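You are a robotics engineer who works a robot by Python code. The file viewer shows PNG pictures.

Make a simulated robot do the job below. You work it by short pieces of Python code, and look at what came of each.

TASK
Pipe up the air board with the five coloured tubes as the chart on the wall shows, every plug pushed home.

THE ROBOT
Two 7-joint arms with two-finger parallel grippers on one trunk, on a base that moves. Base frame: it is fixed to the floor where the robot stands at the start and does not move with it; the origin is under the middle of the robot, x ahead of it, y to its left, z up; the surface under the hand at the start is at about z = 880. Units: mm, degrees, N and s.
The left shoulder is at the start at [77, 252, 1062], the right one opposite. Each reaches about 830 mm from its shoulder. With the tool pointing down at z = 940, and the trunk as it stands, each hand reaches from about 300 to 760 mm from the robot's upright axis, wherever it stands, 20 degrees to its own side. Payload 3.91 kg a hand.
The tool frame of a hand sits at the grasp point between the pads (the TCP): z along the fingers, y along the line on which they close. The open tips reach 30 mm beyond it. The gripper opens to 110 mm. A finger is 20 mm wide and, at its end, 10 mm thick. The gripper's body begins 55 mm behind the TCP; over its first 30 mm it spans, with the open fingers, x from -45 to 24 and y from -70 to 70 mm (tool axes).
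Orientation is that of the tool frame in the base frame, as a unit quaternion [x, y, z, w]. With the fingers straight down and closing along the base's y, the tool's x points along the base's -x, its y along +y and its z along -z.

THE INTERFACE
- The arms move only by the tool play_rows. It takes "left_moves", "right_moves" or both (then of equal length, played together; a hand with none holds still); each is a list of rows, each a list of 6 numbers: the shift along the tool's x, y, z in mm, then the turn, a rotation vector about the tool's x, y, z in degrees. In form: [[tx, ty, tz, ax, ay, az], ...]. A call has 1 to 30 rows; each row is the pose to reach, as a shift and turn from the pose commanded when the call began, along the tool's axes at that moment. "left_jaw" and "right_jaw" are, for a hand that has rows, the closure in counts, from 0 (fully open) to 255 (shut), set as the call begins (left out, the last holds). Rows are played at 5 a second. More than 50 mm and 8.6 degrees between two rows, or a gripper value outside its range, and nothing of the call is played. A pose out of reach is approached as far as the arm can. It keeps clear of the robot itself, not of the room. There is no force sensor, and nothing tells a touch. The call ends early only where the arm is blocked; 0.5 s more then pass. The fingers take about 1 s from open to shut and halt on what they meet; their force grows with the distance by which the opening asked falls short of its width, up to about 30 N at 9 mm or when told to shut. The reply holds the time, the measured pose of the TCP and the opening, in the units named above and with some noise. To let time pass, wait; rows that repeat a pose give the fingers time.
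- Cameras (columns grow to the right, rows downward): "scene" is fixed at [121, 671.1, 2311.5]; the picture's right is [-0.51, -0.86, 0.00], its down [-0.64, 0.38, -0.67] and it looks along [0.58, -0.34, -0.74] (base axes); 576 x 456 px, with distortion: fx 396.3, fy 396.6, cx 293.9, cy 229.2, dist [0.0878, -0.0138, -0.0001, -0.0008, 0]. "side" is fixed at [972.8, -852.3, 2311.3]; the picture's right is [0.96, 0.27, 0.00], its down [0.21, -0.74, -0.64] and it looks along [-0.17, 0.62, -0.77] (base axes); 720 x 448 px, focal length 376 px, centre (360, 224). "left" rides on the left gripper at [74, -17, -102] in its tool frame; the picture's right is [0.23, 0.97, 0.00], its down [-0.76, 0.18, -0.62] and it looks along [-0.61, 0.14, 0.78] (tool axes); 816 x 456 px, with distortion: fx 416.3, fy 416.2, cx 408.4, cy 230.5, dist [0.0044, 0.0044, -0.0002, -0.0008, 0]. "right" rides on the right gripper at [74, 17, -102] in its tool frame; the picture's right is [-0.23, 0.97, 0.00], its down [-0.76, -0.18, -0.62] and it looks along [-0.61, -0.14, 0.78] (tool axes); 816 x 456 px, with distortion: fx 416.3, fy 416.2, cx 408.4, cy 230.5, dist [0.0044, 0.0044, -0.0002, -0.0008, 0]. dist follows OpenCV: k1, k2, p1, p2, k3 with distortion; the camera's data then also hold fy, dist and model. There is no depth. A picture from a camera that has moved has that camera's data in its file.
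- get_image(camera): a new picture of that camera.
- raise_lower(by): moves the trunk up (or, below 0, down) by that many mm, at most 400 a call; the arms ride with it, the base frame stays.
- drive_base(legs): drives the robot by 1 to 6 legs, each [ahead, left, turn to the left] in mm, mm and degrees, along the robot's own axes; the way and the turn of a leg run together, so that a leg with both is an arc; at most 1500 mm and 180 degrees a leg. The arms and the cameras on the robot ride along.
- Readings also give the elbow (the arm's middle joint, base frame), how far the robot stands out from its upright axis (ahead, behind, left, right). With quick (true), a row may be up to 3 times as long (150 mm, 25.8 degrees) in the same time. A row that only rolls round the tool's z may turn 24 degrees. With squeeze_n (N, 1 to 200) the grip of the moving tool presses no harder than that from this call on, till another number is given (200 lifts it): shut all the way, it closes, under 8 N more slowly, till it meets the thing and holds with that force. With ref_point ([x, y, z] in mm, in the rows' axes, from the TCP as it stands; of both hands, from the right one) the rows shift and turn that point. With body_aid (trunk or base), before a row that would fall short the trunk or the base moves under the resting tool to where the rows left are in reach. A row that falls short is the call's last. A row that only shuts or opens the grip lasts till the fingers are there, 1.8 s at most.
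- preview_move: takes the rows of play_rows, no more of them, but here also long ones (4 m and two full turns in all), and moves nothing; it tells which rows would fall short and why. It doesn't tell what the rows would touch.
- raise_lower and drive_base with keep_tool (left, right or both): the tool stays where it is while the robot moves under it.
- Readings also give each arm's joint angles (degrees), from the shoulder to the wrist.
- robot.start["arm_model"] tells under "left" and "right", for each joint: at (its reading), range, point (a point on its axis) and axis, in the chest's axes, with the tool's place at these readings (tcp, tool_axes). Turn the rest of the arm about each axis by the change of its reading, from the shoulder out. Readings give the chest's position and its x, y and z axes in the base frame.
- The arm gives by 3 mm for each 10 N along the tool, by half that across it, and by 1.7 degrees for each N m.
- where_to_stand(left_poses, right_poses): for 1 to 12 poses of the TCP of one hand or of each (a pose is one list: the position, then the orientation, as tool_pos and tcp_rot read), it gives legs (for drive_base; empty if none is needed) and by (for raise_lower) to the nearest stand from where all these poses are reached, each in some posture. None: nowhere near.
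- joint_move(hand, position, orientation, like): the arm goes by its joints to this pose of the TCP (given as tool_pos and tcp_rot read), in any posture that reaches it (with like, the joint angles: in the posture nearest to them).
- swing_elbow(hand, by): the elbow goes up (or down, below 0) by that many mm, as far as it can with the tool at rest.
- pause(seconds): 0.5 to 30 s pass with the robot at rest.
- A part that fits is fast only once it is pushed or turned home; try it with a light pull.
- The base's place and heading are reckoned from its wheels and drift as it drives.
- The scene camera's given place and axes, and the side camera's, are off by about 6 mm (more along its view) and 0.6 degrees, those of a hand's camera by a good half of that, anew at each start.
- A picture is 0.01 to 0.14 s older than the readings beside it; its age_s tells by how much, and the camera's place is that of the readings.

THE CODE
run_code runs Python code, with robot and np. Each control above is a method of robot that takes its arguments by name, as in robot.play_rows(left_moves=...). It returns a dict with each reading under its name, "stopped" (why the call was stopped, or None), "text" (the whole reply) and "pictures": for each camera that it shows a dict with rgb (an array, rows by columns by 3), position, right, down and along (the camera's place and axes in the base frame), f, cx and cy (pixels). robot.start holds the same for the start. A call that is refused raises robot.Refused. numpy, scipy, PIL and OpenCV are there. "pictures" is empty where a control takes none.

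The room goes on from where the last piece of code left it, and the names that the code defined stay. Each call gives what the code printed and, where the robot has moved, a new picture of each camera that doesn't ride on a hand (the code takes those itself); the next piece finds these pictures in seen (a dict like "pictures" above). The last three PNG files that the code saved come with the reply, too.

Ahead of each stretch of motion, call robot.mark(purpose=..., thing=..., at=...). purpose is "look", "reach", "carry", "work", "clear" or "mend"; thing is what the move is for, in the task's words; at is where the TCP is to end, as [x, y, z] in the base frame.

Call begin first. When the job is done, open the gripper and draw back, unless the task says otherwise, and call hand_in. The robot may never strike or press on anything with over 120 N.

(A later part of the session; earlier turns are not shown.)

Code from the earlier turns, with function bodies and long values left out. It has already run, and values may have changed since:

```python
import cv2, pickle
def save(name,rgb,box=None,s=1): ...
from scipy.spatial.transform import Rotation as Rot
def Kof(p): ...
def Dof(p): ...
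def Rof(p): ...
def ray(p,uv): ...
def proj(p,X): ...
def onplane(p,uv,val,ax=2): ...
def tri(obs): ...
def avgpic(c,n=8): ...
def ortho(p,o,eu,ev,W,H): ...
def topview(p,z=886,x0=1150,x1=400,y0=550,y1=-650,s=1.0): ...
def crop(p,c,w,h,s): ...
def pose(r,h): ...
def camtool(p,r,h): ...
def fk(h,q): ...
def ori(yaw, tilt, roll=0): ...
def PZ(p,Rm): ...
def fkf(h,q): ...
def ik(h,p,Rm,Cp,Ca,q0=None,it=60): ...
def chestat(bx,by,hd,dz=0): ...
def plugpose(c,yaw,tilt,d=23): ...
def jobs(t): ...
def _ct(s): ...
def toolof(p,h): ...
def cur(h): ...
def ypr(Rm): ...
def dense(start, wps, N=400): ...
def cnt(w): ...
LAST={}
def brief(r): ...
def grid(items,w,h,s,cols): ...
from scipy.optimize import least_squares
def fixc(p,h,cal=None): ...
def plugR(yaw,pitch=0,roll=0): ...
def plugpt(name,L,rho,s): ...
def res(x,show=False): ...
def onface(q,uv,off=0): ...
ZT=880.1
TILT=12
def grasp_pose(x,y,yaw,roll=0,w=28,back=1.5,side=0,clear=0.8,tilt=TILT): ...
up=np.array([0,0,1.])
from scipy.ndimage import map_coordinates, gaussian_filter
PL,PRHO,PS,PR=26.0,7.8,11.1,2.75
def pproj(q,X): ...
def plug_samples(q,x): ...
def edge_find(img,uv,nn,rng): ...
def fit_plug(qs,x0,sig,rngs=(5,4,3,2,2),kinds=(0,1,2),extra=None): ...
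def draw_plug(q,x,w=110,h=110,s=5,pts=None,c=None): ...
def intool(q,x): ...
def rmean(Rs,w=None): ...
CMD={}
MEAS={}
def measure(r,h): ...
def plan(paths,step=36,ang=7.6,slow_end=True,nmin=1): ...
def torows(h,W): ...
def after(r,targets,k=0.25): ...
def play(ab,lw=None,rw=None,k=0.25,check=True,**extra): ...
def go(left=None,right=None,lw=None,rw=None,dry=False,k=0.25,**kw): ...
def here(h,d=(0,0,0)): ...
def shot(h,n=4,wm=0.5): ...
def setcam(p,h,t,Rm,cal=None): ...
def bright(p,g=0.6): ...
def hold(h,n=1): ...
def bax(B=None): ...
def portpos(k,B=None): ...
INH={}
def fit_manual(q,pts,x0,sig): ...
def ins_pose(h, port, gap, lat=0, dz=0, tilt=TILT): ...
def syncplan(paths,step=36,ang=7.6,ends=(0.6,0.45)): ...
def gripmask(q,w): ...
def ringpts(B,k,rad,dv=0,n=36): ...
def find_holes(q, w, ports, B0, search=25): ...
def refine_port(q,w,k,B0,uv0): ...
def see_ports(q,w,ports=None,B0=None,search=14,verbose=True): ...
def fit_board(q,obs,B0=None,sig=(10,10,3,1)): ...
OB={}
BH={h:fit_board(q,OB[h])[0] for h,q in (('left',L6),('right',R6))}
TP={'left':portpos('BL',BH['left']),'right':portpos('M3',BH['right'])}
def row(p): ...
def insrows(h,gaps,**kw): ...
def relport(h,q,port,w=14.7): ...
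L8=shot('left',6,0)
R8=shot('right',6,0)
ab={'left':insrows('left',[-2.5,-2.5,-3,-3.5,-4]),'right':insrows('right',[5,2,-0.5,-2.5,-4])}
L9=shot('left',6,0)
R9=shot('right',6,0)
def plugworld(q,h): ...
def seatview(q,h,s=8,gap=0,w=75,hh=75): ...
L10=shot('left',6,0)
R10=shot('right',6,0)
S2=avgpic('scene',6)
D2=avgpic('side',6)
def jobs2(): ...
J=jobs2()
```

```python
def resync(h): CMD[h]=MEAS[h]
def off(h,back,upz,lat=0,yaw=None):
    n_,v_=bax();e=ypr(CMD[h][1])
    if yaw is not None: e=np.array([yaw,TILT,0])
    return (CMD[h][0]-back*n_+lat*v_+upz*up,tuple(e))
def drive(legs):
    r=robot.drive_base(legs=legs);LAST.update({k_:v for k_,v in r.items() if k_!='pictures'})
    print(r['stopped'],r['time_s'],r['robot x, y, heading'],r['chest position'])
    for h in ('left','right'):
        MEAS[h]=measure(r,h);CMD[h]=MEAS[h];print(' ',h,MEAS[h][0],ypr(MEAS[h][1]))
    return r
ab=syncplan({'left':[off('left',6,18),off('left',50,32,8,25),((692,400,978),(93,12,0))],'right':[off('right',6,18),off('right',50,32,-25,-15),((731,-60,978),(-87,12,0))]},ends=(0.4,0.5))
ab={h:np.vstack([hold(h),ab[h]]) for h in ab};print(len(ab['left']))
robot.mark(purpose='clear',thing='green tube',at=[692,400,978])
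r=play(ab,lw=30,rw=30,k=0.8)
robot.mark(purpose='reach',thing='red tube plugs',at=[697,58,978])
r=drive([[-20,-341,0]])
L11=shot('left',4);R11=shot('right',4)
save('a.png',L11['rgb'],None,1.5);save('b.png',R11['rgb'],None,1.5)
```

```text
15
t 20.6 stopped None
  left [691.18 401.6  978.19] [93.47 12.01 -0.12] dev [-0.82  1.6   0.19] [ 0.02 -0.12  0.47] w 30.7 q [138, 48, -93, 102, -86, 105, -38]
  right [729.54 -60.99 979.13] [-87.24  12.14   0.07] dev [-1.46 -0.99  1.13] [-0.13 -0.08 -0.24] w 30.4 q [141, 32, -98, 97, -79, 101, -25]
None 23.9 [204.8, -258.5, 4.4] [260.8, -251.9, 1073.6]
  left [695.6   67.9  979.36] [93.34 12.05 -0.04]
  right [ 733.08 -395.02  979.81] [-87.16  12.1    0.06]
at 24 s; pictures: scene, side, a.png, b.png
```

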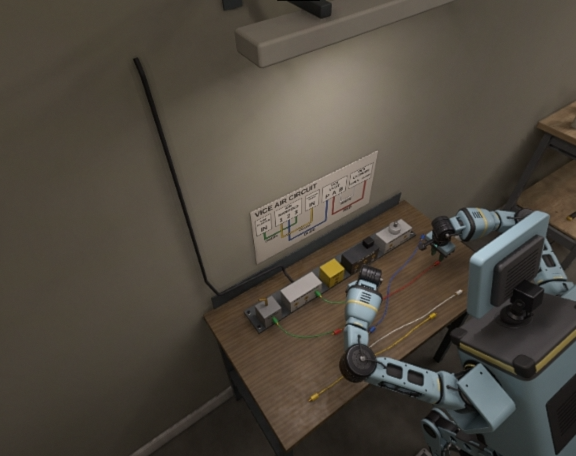

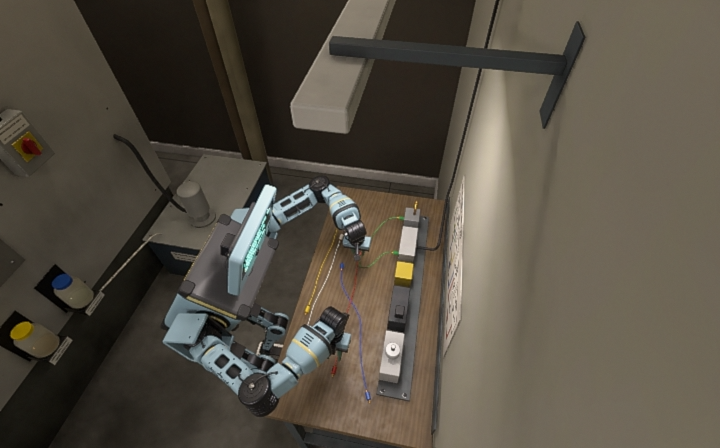

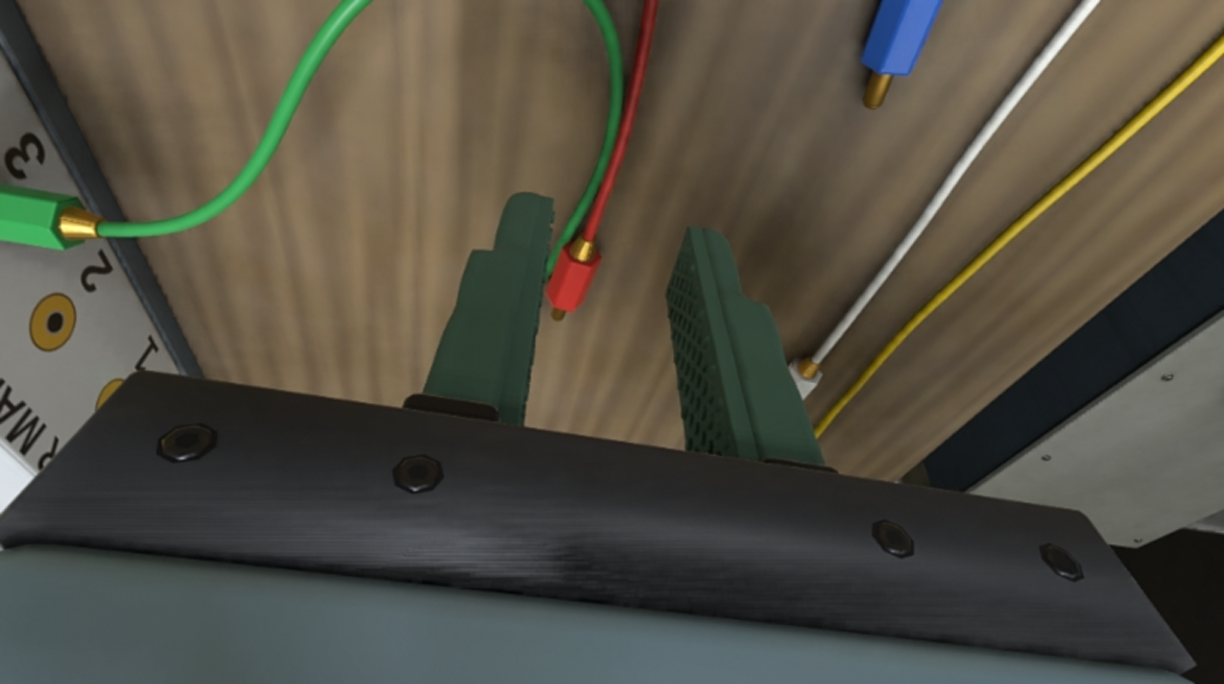

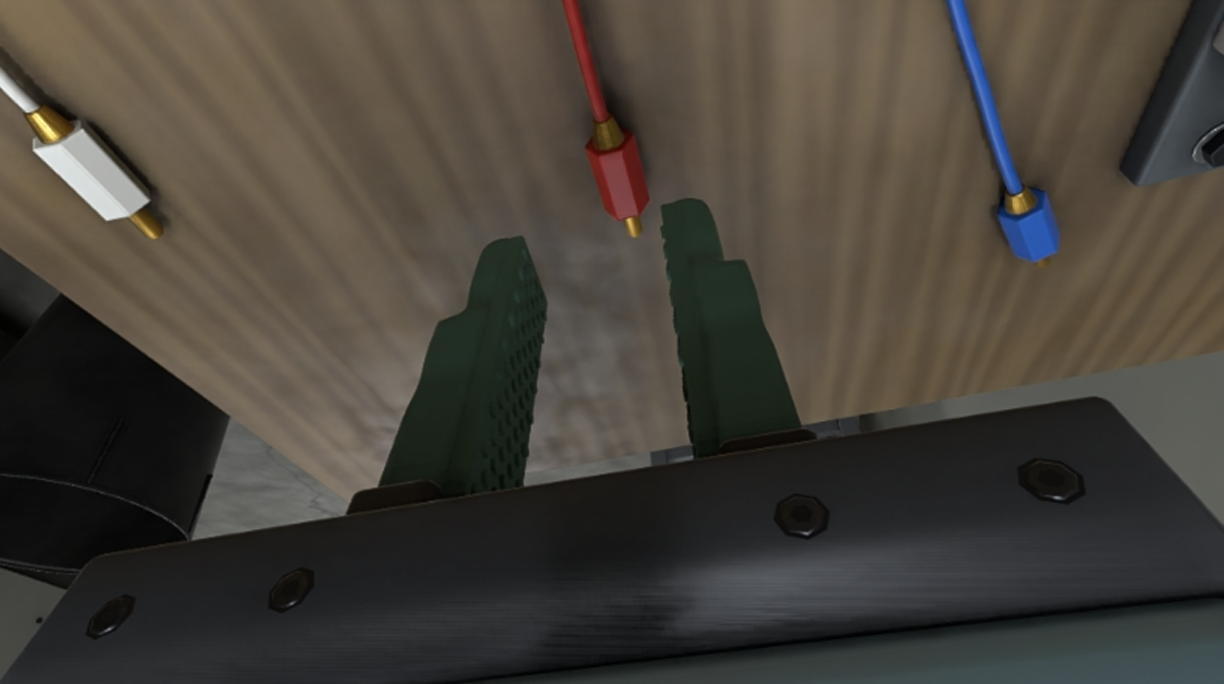

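```python
def locate(q,rear,tip,z=886.9):
    # rough pixels of the tube's end of the ferrule and of the tip
    X=onplane(q,[rear,tip],z);d=X[1]-X[0];yaw=np.degrees(np.arctan2(d[1],d[0]));c=X[0]+d*(21/46.)
    x,sd=fit_plug(q,[c[0],c[1],z,yaw,0,0],[4,4,0.05,5,0.3,1.5],rngs=(6,4,3,2,2));return x
xr=locate(R11,(400,79),(423,156));xl=locate(L11,(391,160),(371,211));print(xl,xr)
xw=locate(R11,(22,73),(105,156));xb=locate(R11,(677,127),(695,176));print(xw,xb)
save('a.png',np.hstack([draw_plug(bright(L11),xl,75,100,4),draw_plug(bright(R11),xr,75,100,4),draw_plug(bright(R11),xw,100,100,4),draw_plug(bright(R11),xb,75,100,4)]))
def topv(q,x0,x1,y0,y1,s=3,z=882.5,st=20):
    im=ortho(q,[x0,y0,z],[0,-1/s,0],[-1/s,0,0],int((y0-y1)*s),int((x0-x1)*s)).copy()
    for y in range(int(y1//st*st),y0+1,st):
        u=int((y0-y)*s);cv2.line(im,(u,0),(u,8),(255,255,255),1);cv2.putText(im,str(y),(u-15,22),0,0.4,(255,255,255),1)
    for x in range(int(x1//st*st),x0+1,st):
        v=int((x0-x)*s);cv2.line(im,(0,v),(8,v),(255,255,255),1);cv2.putText(im,str(x),(10,v+4),0,0.4,(255,255,255),1)
    return im
save('b.png',topv(L11,860,560,240,-40))
ob=see_ports(L11,30.7,['M2'],search=25)
print(fit_board(L11,ob,sig=(10,10,0.3,0.2)))
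S3=avgpic('scene',6);D3=avgpic('side',6)
save('c.png',topview(D3,x0=1000,x1=450))
```

```text
[693.27 147.51 886.9   87.84   0.15  -0.26] [ 737.46 -423.91  886.9   -86.24   -0.18   -0.11]
[ 578.98 -387.81  886.9   -89.41   -0.03   -0.19] [ 882.74 -478.7   886.9   -61.29    0.01    1.27]
   M2 [ 35.91 214.45] scale [1.02 0.93] n 72 shift [-2.57 -3.26]
(array([876.77,  -3.36, 931.  ,   4.35]), array([-0.,  0.]), array([0.76, 0.59, 0.3 , 0.2 ]))
at 24 s; pictures: a.png, b.png, c.png
```

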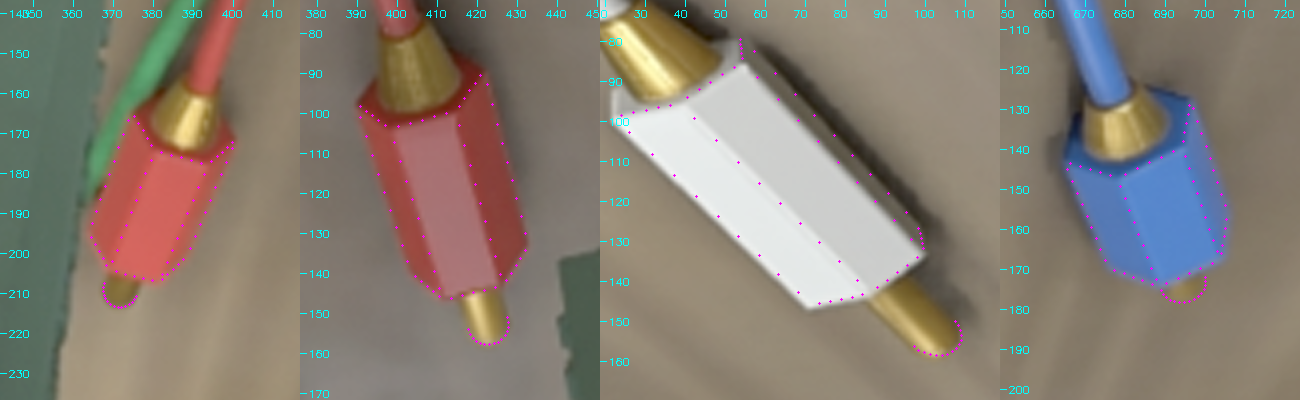

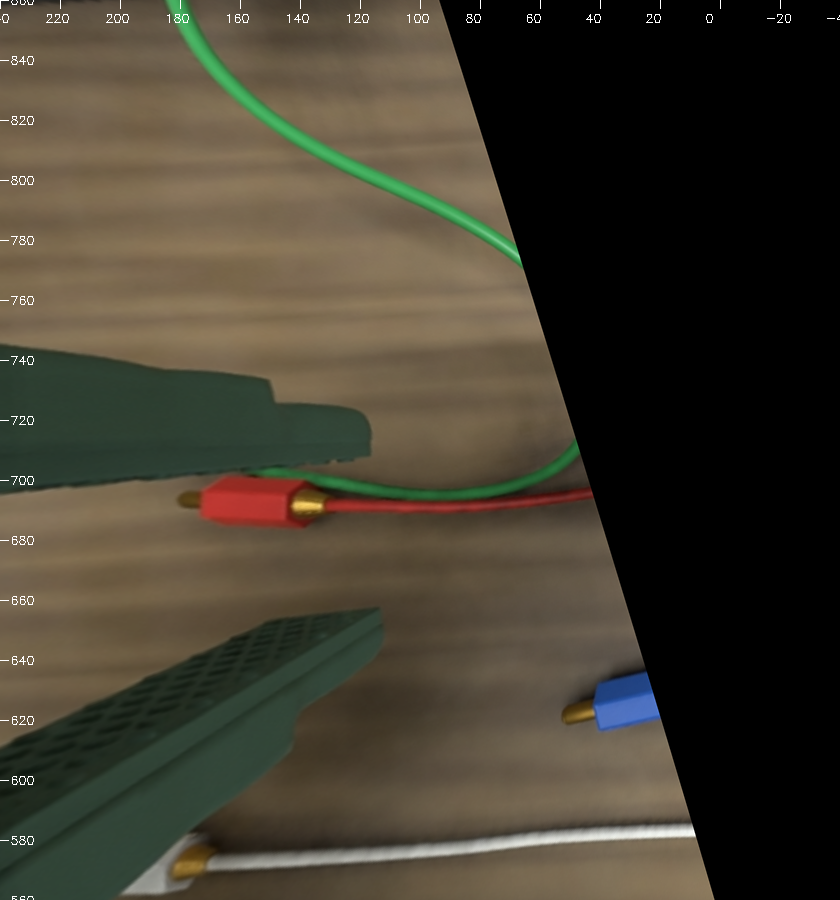

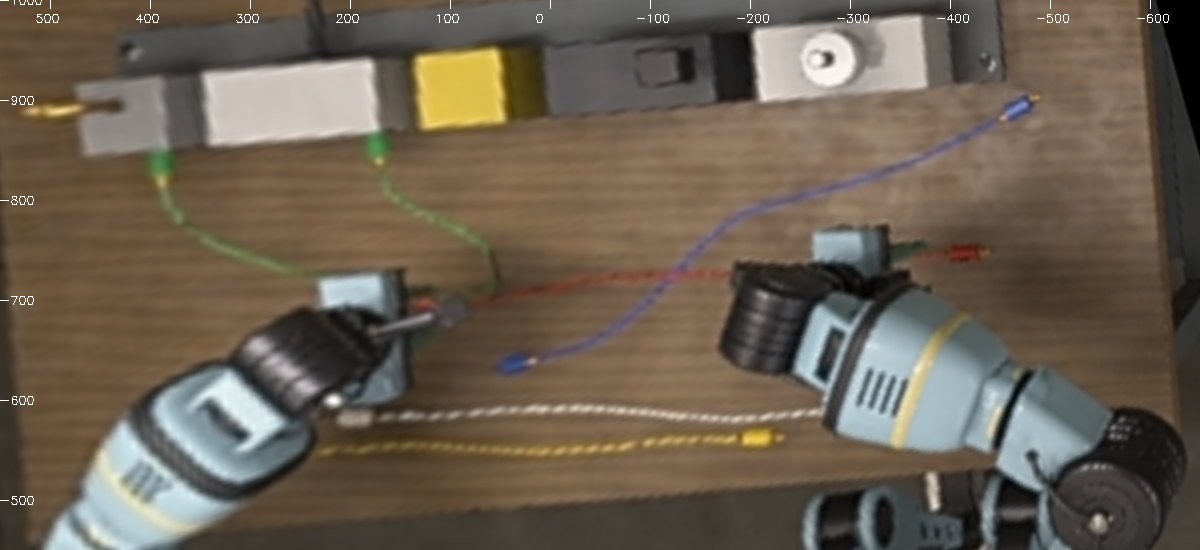

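```python
BRD=np.array([876.8,-3.4,931.0,4.3])
def descend_path(g,hgt=20):
    a=np.radians(g[1][0]);return [(g[0]+hgt*up,g[1]),(g[0],g[1])]
def check_grasp(h,x,n=4):
    q=shot(h,n,0.7);x2,sd=fit_plug(q,x,[3,3,0.05,3,0.3,1.5],rngs=(6,4,3,2,2));c,Rp=intool(q,x2)
    low=q['T'][2]+(np.array([[9.8,0,29.7]])@q['R'].T)[0,2]-ZT
    print(h,'plug',x2,'in tool',c,'yaw off %.1f'%np.degrees(np.arcsin(Rp[1,0])),'tip clearance %.1f'%low)
    return q,x2
gr=grasp_pose(xr[0],xr[1],xr[3],w=30,clear=0.5);print(gr)
robot.mark(purpose='reach',thing='right plug of the red tube',at=gr[0].tolist())
r=go(right=descend_path(gr),step=20,k=0.4)
q,xr2=check_grasp('right',xr)
save('a.png',draw_plug(bright(q),xr2,160,130,5))
```

```text
(array([ 737.01, -417.16,  911.69]), (np.float64(-86.24080252993394), 12, 0), np.float64(25.342308556716628))
t 25.4 stopped None
  left [695.75  68.94 979.29] [93.37 12.02 -0.02] dev [ 0.15  1.04 -0.07] [-0.04  0.02  0.03] w 30.7 q [138, 48, -93, 102, -86, 105, -38]
  right [ 736.91 -416.91  912.95] [-86.08  12.2    0.05] dev [-0.11  0.25  1.26] [-0.2  -0.06  0.16] w 30.4 q [135, 36, -101, 101, -86, 96, -26]
right plug [ 737.38 -425.15  886.9   -86.37   -0.4    -1.1 ] in tool [-2.58 -0.12 26.97] yaw off -0.3 tip clearance 1.5
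at 25 s; pictures: scene, side, a.png
```

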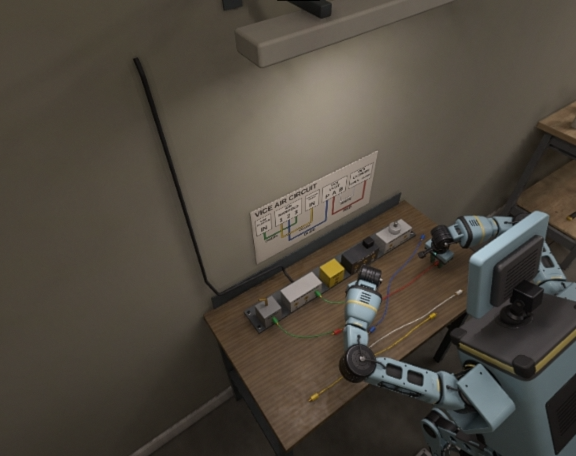

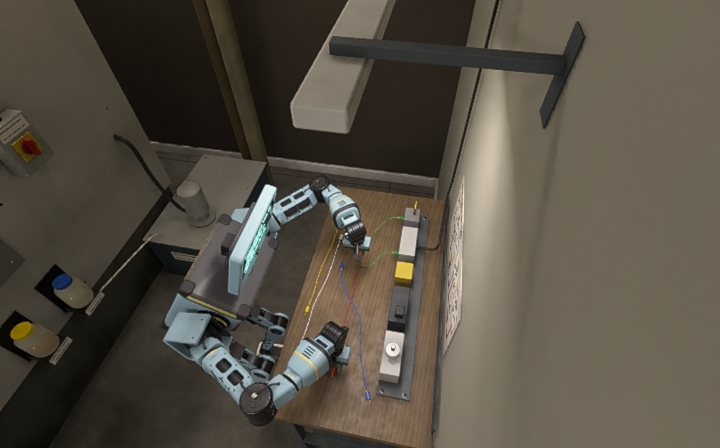

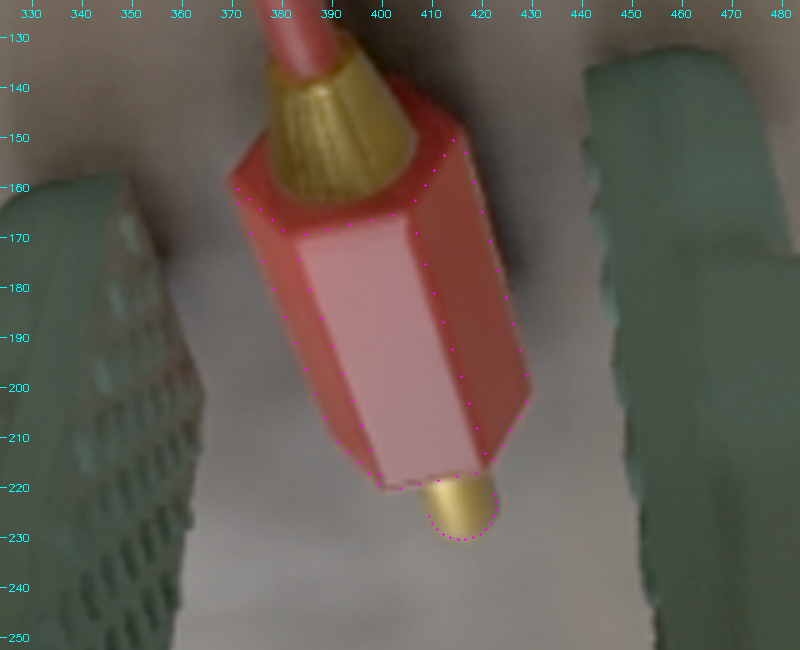

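```python
def fit_plug(qs,x0,sig,rngs=(5,4,3,2,2),kinds=(0,1,2),w=None):
    if isinstance(qs,dict): qs=[qs]
    x=np.array(x0,float);x0=x.copy();sig=np.array(sig,float)
    imgs=[gaussian_filter(np.sqrt(q['rgb'].astype(float))*16,(0.6,0.6,0)) for q in qs]
    ms=[gripmask(q,w+1.5) if w else np.zeros((456,816),np.uint8) for q in qs]
    for rng in rngs:
        ob=[]
        for q,img,m in zip(qs,imgs,ms):
            Pm,Tn,K=plug_samples(q,x);Rp=plugR(*x[3:])
            uv=pproj(q,x[:3]+Pm@Rp.T);t=pproj(q,x[:3]+(Pm+0.2*Tn)@Rp.T)-uv;t/=np.linalg.norm(t,axis=1,keepdims=True);nn=np.c_[-t[:,1],t[:,0]]
            off_,ok,sg=edge_find(img,uv,nn,rng);ok&=(sg>2.5)&np.isin(K,kinds)
            ii=np.clip(np.round(uv).astype(int),0,[815,455]);ok&=m[ii[:,1],ii[:,0]]==0;ok&=(uv[:,1]>2)&(uv[:,0]>2)&(uv[:,0]<813)
            ob.append((q,Pm[ok],(uv+nn*off_[:,None])[ok],nn[ok],np.minimum(sg[ok]/10,1)))
        def f(x):
            Rp=plugR(*x[3:]);o=[((pproj(q,x[:3]+Pm@Rp.T)-e)*nn).sum(1)*w_ for q,Pm,e,nn,w_ in ob]
            o=np.concatenate(o)/0.5;o=np.sign(o)*np.sqrt(np.log1p(o*o))*0.6
            return np.r_[o,(x-x0)/sig]
        s=least_squares(f,x,x_scale=[1,1,1,2,2,4]);x=s.x
    return x,np.sqrt(np.diag(np.linalg.inv(s.jac.T@s.jac)))
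def held_fit(h,x,w=14.7):
    q=shot(h,6,0.7);c,Rp=intool(q,x);c[1]=0;X=q['T']+q['R']@c;X[2]=886.9
    x2,sd=fit_plug(q,np.r_[X,ypr(q['R'])[0],0,0],[1.5,1.5,0.05,1.0,0.3,4],rngs=(4,3,2,2),w=w)
    INH[h]=intool(q,x2);print(h,'held',x2,'in tool',INH[h][0],INH[h][1][:,0]);return q,x2
r=play({'right':[row(here('right',(0,0,-0.7)))]},rw=0)
qh,xh=held_fit('right',xr2)
assert 13<r['right_width']<16
robot.mark(purpose='carry',thing='red tube, drawn clear of the green loop',at=[745,-558,925])
ab=syncplan({'right':[((738,-435,922),(-86.2,12,0)),((745,-557,926),(-86.2,12,0))],'left':[((696,60,978),(93.5,12,0)),((697,-5,965),(95,12,0))]},step=26)
r=play(ab,k=0.5)
L12=shot('left',4)
save('a.png',draw_plug(bright(qh),xh,110,130,5));save('b.png',L12['rgb'],None,1.5)
```

```text
t 25.9 stopped None
  left [695.66  68.95 979.29] [93.37 12.02 -0.02] dev [-0.    0.63 -0.04] [-0.02  0.01  0.02] w 30.7 q [138, 48, -93, 102, -86, 105, -38]
  right [ 737.03 -416.21  911.65] [-86.22  12.22   0.07] dev [0.06 0.85 0.16] [-0.14 -0.06 -0.04] w 14.5 q [135, 36, -101, 101, -86, 96, -26]
right held [ 737.77 -424.13  886.9   -85.91   -0.05   -0.2 ] in tool [-2.37  0.21 25.8 ] [-0.98  0.01  0.21]
t 27.7 stopped None
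  left [696.87  -3.11 964.37] [95.06 12.16 -0.16] dev [-0.13  1.89 -0.63] [ 0.17 -0.15  0.06] w 30.7 q [138, 38, -96, 102, -83, 102, -27]
  right [ 745.97 -557.9   925.34] [-86.2   12.17   0.  ] dev [ 0.97 -0.9  -0.66] [-0.17 -0.01  0.  ] w 14.5 q [138, 55, -103, 102, -90, 97, -43]
at 28 s; pictures: scene, side, a.png, b.png
```

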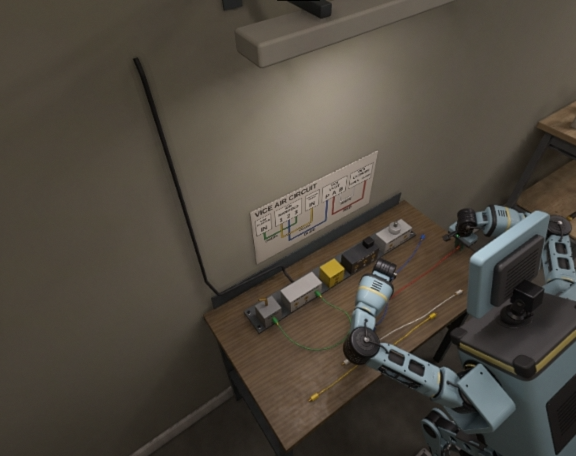

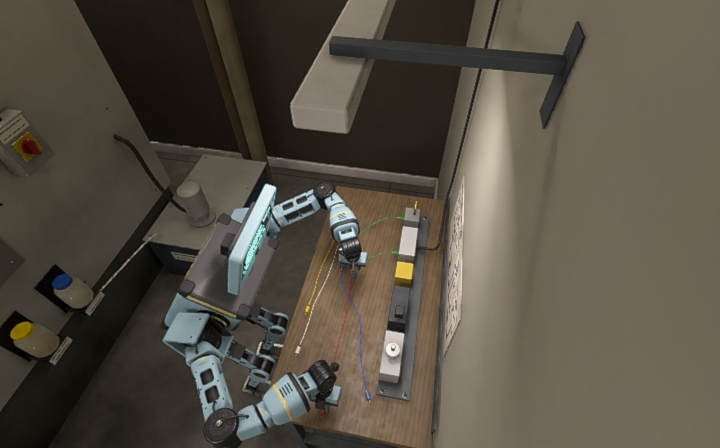

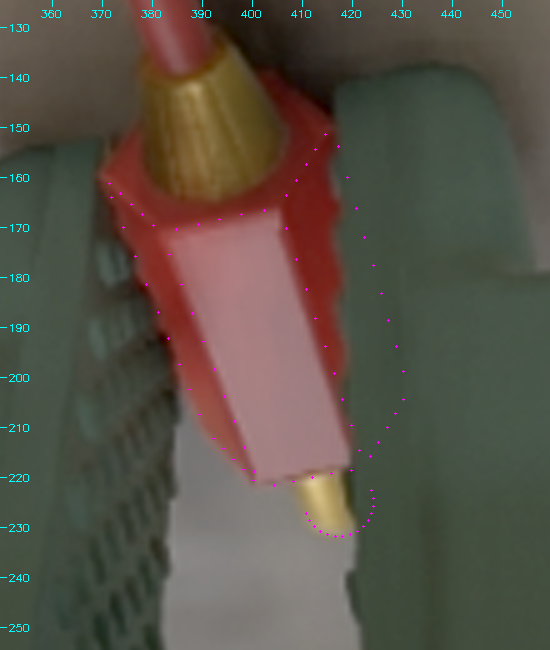

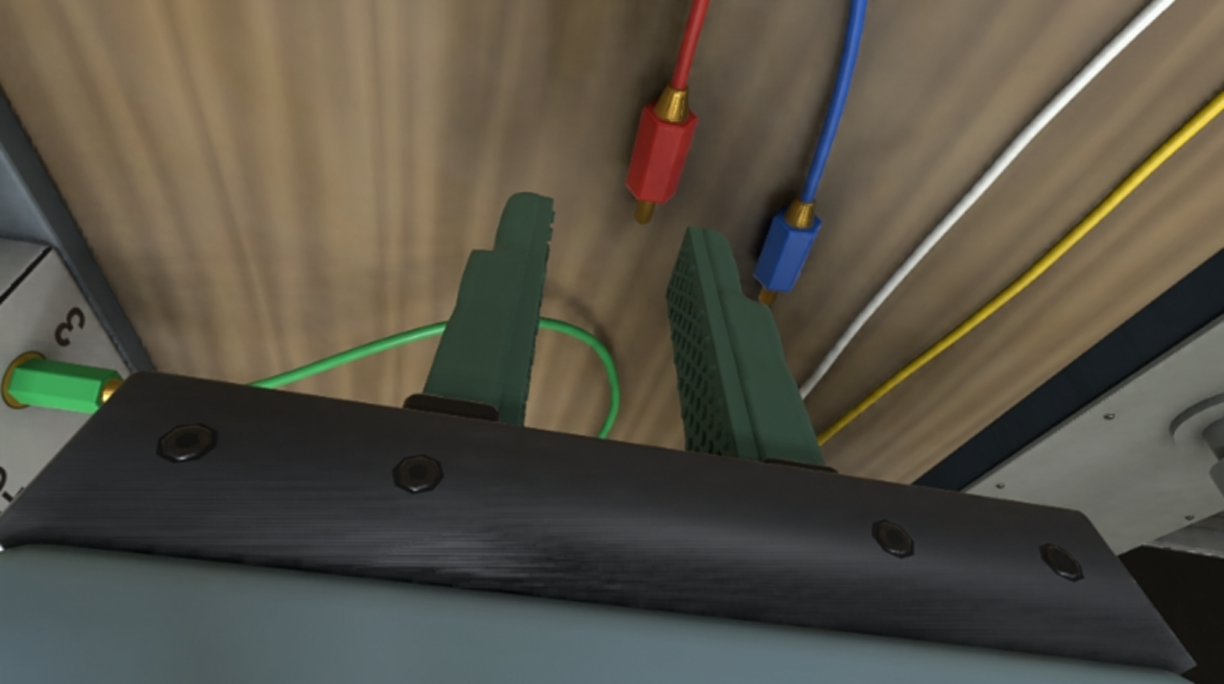

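```python
xl=locate(L12,(453,60),(428,146));xbl=locate(L12,(536,135),(511,201));print(xl,xbl)
save('b.png',np.hstack([draw_plug(bright(L12),xl,90,110,5),draw_plug(bright(L12),xbl,90,110,5)]))
assert abs(xl[0]-xbl[0])>42
gl=grasp_pose(xl[0],xl[1],xl[3],w=30,clear=0.5);print(gl)
robot.mark(purpose='reach',thing='left plug of the red tube',at=gl[0].tolist())
r=go(left=descend_path(gl),step=20,k=0.4)
q,xl2=check_grasp('left',xl)
save('a.png',draw_plug(bright(q),xl2,160,130,5))
```

```text
[683.52   3.35 886.9   97.98   0.17   0.49] [628.94  24.09 886.9  103.8    0.04   0.05]
(array([684.46,  -3.35, 911.69]), (np.float64(97.97935265649615), 12, 0), np.float64(25.342308556716624))
t 29.0 stopped None
  left [684.88  -2.89 910.97] [97.75 11.88 -0.09] dev [ 0.42  0.46 -0.72] [-0.11 -0.11 -0.23] w 30.7 q [133, 40, -99, 106, -86, 97, -22]
  right [ 745.96 -557.64  925.59] [-86.2   12.2   -0.01] dev [ 0.47 -0.19 -0.08] [-0.11 -0.   -0.  ] w 14.5 q [138, 54, -103, 102, -90, 97, -43]
left plug [683.62   3.73 886.91  97.04   0.33   0.12] in tool [-1.67  0.3  25.08] yaw off -0.8 tip clearance -0.1
at 29 s; pictures: scene, side, b.png, a.png
```

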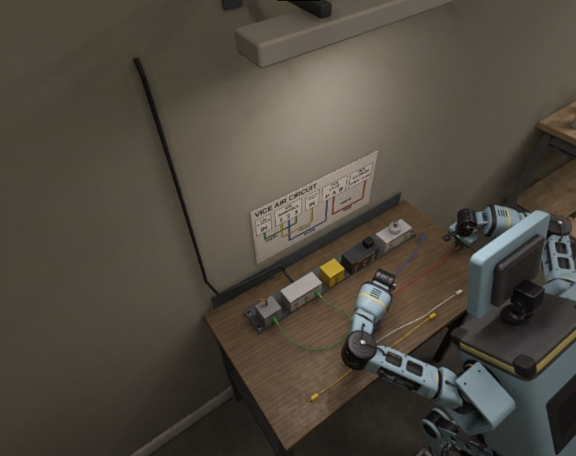

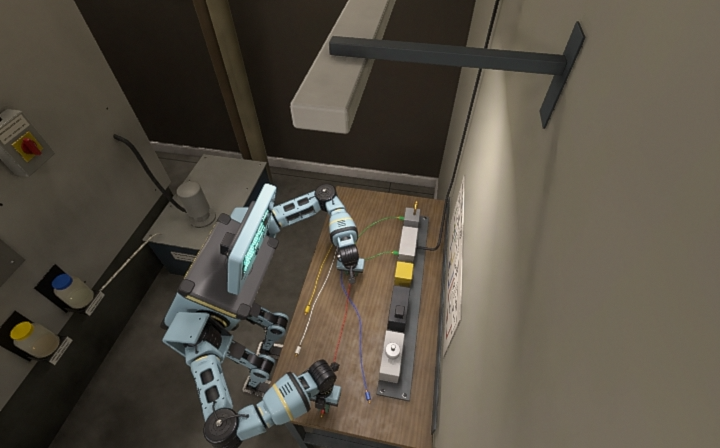

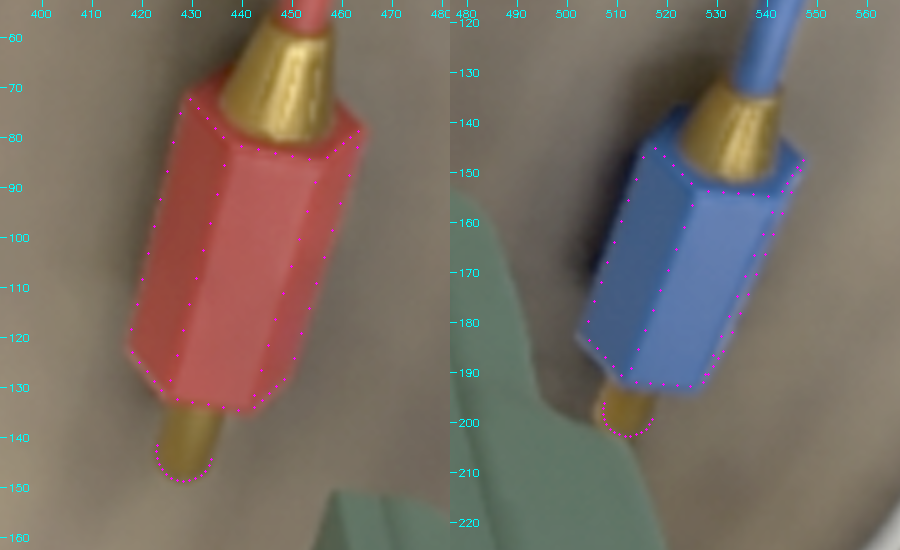

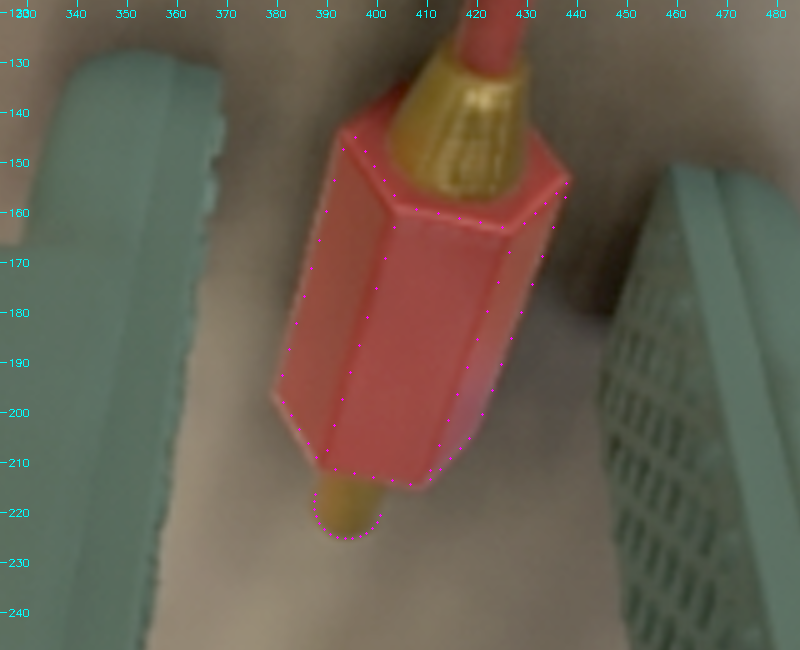

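```python
r=play({'left':hold('left')},lw=0)
qh,xh=held_fit('left',xl2)
assert 13<r['left_width']<16
pl=ins_pose('left','A',30,-4);pr=ins_pose('right','CL',30,4);print(pl,pr)
ab=syncplan({'left':[((688,-12,942),(93,12,0)),((725,-70,968),(58,12,0)),((790,-128,966),(16,12,0)),pl],
 'right':[((747,-545,946),(-82,12,0)),((768,-470,968),(-48,12,0)),((815,-400,966),(-7,12,0)),pr]},ends=(0.6,0.35))
print(len(ab['left']))
robot.mark(purpose='carry',thing='red tube',at=pl[0].tolist())
r=play(ab,k=0.7)
def look_ports(h,port,search=16,w=14.7,sig=(10,10,3,0.6),B0=None):
    q=shot(h,5,0.0);q=setcam(q,h,CMD[h][0],MEAS[h][1]);B0=BRD if B0 is None else B0
    ob=see_ports(q,w,B0=B0,search=search,verbose=False);B,e,sd=fit_board(q,ob,B0,sig=sig)
    c,Rp=INH[h];tip=q['T']+q['R']@(c+Rp[:,0]*PL/2);n_,v_=bax();d=tip-portpos(port,B)
    print(h,list(ob),'B',B,'sd',sd,'| gap %.1f lat %.1f dz %.1f'%(-d@n_,d@v_,d[2]),'res',np.abs(e).max().round(2))
    BH[h]=B;TP[h]=portpos(port,B);OB[h]=ob;return q
ql=look_ports('left','A');qr=look_ports('right','CL')
save('a.png',np.vstack([ql['rgb'],qr['rgb']]))
save('b.png',np.hstack([draw_plug(bright(ql),plugworld(ql,'left'),100,150,6),draw_plug(bright(qr),plugworld(qr,'right'),100,150,6)]))
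```

```text
t 29.5 stopped None
  left [684.05  -4.39 910.96] [97.7  11.86 -0.04] dev [-0.58 -1.23 -0.44] [-0.09 -0.02 -0.19] w 14.5 q [133, 40, -99, 106, -86, 97, -22]
  right [ 745.71 -557.83  925.62] [-86.2   12.19  -0.  ] dev [ 0.04 -0.3  -0.02] [-0.06 -0.01 -0.  ] w 14.5 q [138, 54, -103, 102, -90, 97, -43]
left held [683.1    3.52 886.9   98.34  -0.18  -1.59] in tool [-2.57  0.06 25.23] [-0.98  0.01  0.21]
(array([ 836.5 , -144.8 ,  955.14]), (np.float64(3.693970401237065), np.float64(12.060395386001435), np.float64(0.0003194104041219275))) (array([ 854.29, -381.32,  955.71]), (np.float64(3.9969714353622012), np.float64(12.240087520326558), np.float64(0.0006348953913702084)))
14
t 32.7 stopped None
  left [ 836.89 -144.73  955.58] [ 3.49 11.99 -0.  ] dev [0.39 0.07 0.44] [-0.01  0.07 -0.21] w 14.5 q [132, 13, -91, 68, -92, 87, -126]
  right [ 854.24 -380.3   956.63] [ 4.09 12.36  0.03] dev [-0.05  1.02  0.92] [ 0.04 -0.12  0.09] w 14.5 q [134, 29, -96, 78, -89, 84, -130]
left ['SW', 'A', 'B', 'OP'] B [875.37  -2.76 931.11   4.35] sd [0.19 0.11 0.11 0.06] | gap 28.5 lat -4.8 dz 0.2 res 0.23
right ['OP', 'CL'] B [876.23  -2.74 930.04   4.13] sd [1.31 0.19 0.29 0.23] | gap 28.3 lat 4.1 dz 1.6 res 0.04
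at 33 s; pictures: scene, side, a.png, b.png
```

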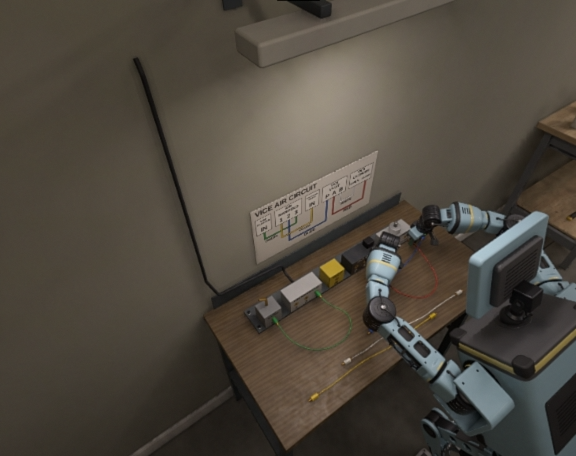

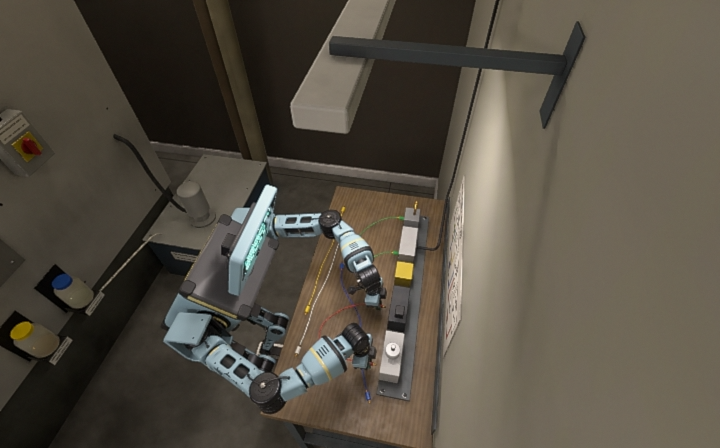

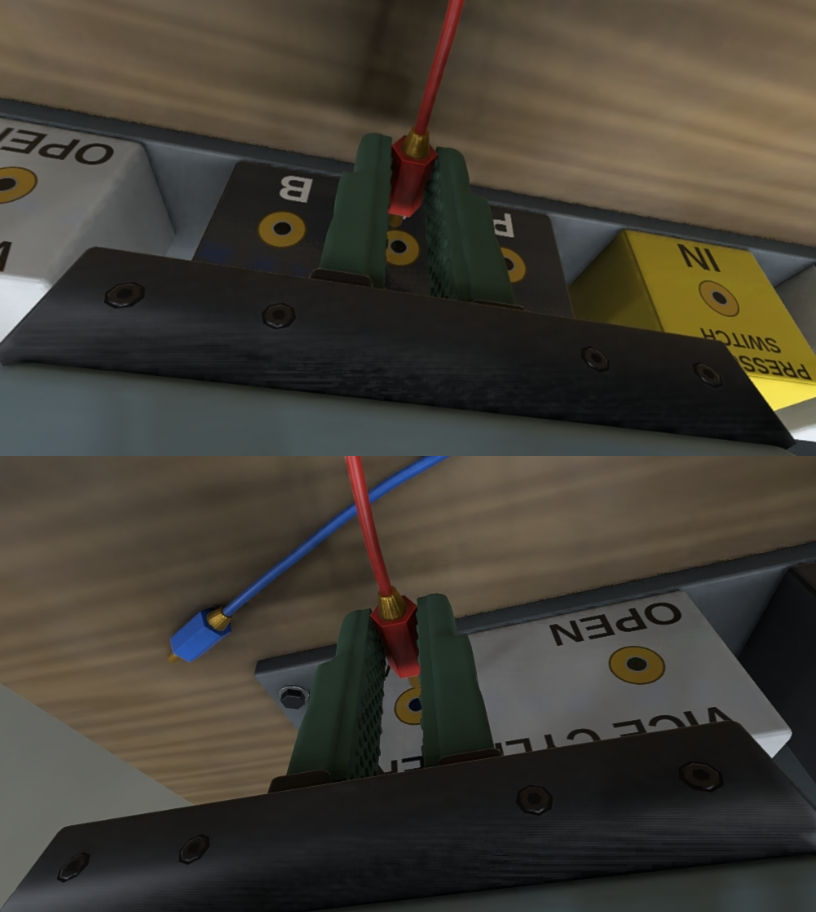

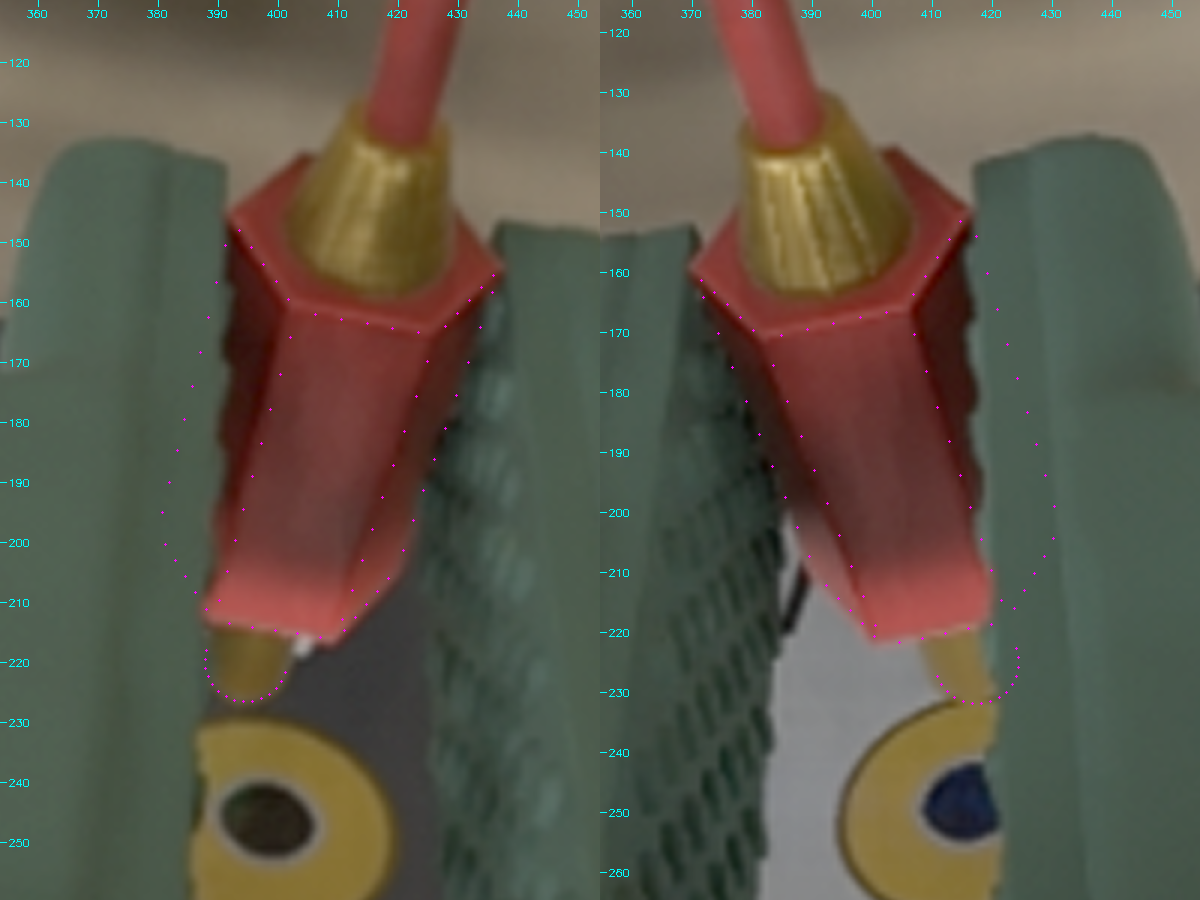

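```python
BRD=np.array([875.5,-2.75,930.9,4.3])
qr=look_ports('right','CL',sig=(10,10,0.4,0.2),search=6)
def look_in(h,port,w=14.7):
    q=shot(h,5,0.0);q=setcam(q,h,CMD[h][0],MEAS[h][1])
    ob=see_ports(q,w,B0=BH[h],search=9,verbose=False);ob.pop(port,None)
    if ob:
        B,e,sd=fit_board(q,ob,BH[h],sig=(2,2,2,0.15));c,Rp=INH[h];tip=q['T']+q['R']@(c+Rp[:,0]*PL/2);n_,v_=bax();d=tip-portpos(port,B)
        print(h,list(ob),'| gap %.1f lat %.1f dz %.1f'%(-d@n_,d@v_,d[2]),'res',np.abs(e).max().round(2));q['B']=B
    return q
robot.mark(purpose='work',thing='red tube plugs into A and CLAMP',at=ins_pose('left',TP['left'],0)[0].tolist())
r=play({h:insrows(h,[22,16.5,13,10]) for h in TP},k=0)
ql=look_in('left','A');qr=look_in('right','CL')
save('a.png',np.hstack([seatview(ql,'left',gap=10),seatview(qr,'right',gap=10)]))
```

```text
right ['OP', 'CL'] B [875.44  -2.86 930.3    4.21] sd [0.92 0.16 0.23 0.15] | gap 28.0 lat 4.1 dz 1.4 res 0.27
t 33.8 stopped None
  left [ 853.87 -138.23  953.94] [ 3.99 11.88  0.04] dev [-0.97  0.43 -1.31] [0.03 0.18 0.29] w 14.5 q [131, 11, -91, 62, -92, 87, -129]
  right [ 872.04 -383.75  955.68] [ 4.26 11.94  0.48] dev [-0.55 -0.44  0.66] [0.46 0.34 0.26] w 14.5 q [134, 27, -95, 72, -88, 84, -134]
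left ['SW', 'P', 'B'] | gap 11.1 lat 1.2 dz -0.2 res 0.39
right ['OP'] | gap 10.5 lat 0.6 dz -0.3 res 0.01
at 34 s; pictures: scene, side, a.png
```

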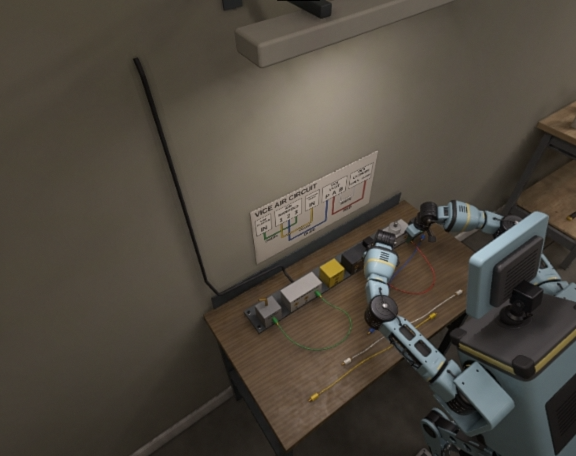

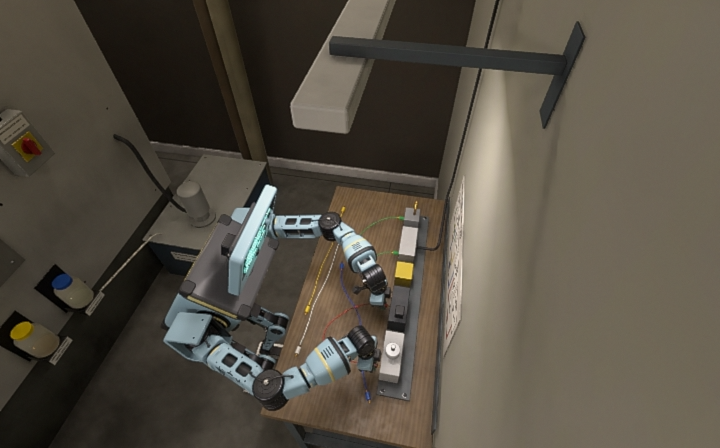

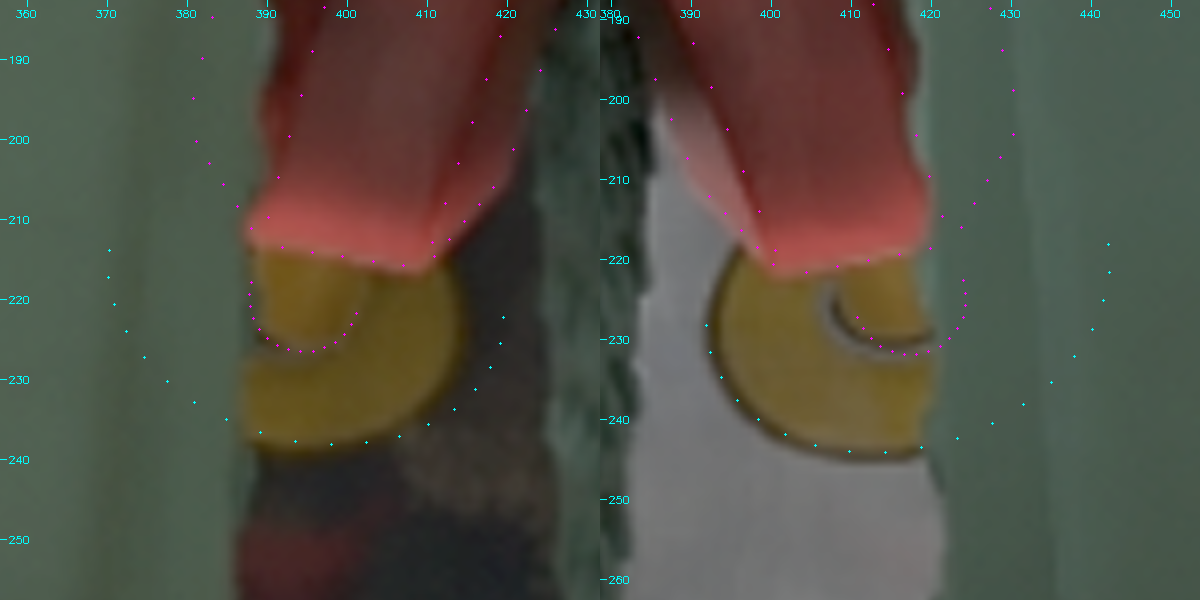

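```python
TP['left']=TP['left']-1.1*bax()[1]+0.6*bax()[0];TP['right']=TP['right']-0.2*bax()[1]
r=play({h:insrows(h,[8,4.5,1,-2,-4]) for h in TP},k=0)
ql=look_in('left','A');qr=look_in('right','CL')
save('a.png',np.hstack([seatview(ql,'left'),seatview(qr,'right')]))
```

```text
t 35.3 stopped None
  left [ 866.3  -137.73  954.1 ] [ 3.94 11.3   0.05] dev [-3.19  0.94 -1.14] [0.   0.76 0.25] w 14.5 q [131, 9, -91, 56, -91, 87, -133]
  right [ 883.14 -381.76  954.96] [ 4.23 11.47  0.37] dev [-3.43  0.7  -0.06] [0.31 0.8  0.23] w 14.5 q [133, 25, -95, 68, -88, 85, -137]
left ['SW', 'P', 'B'] | gap 0.3 lat 0.2 dz -0.2 res 0.25
right ['OP'] | gap -1.0 lat 1.5 dz -1.6 res 0.04
at 35 s; pictures: scene, side, a.png
```

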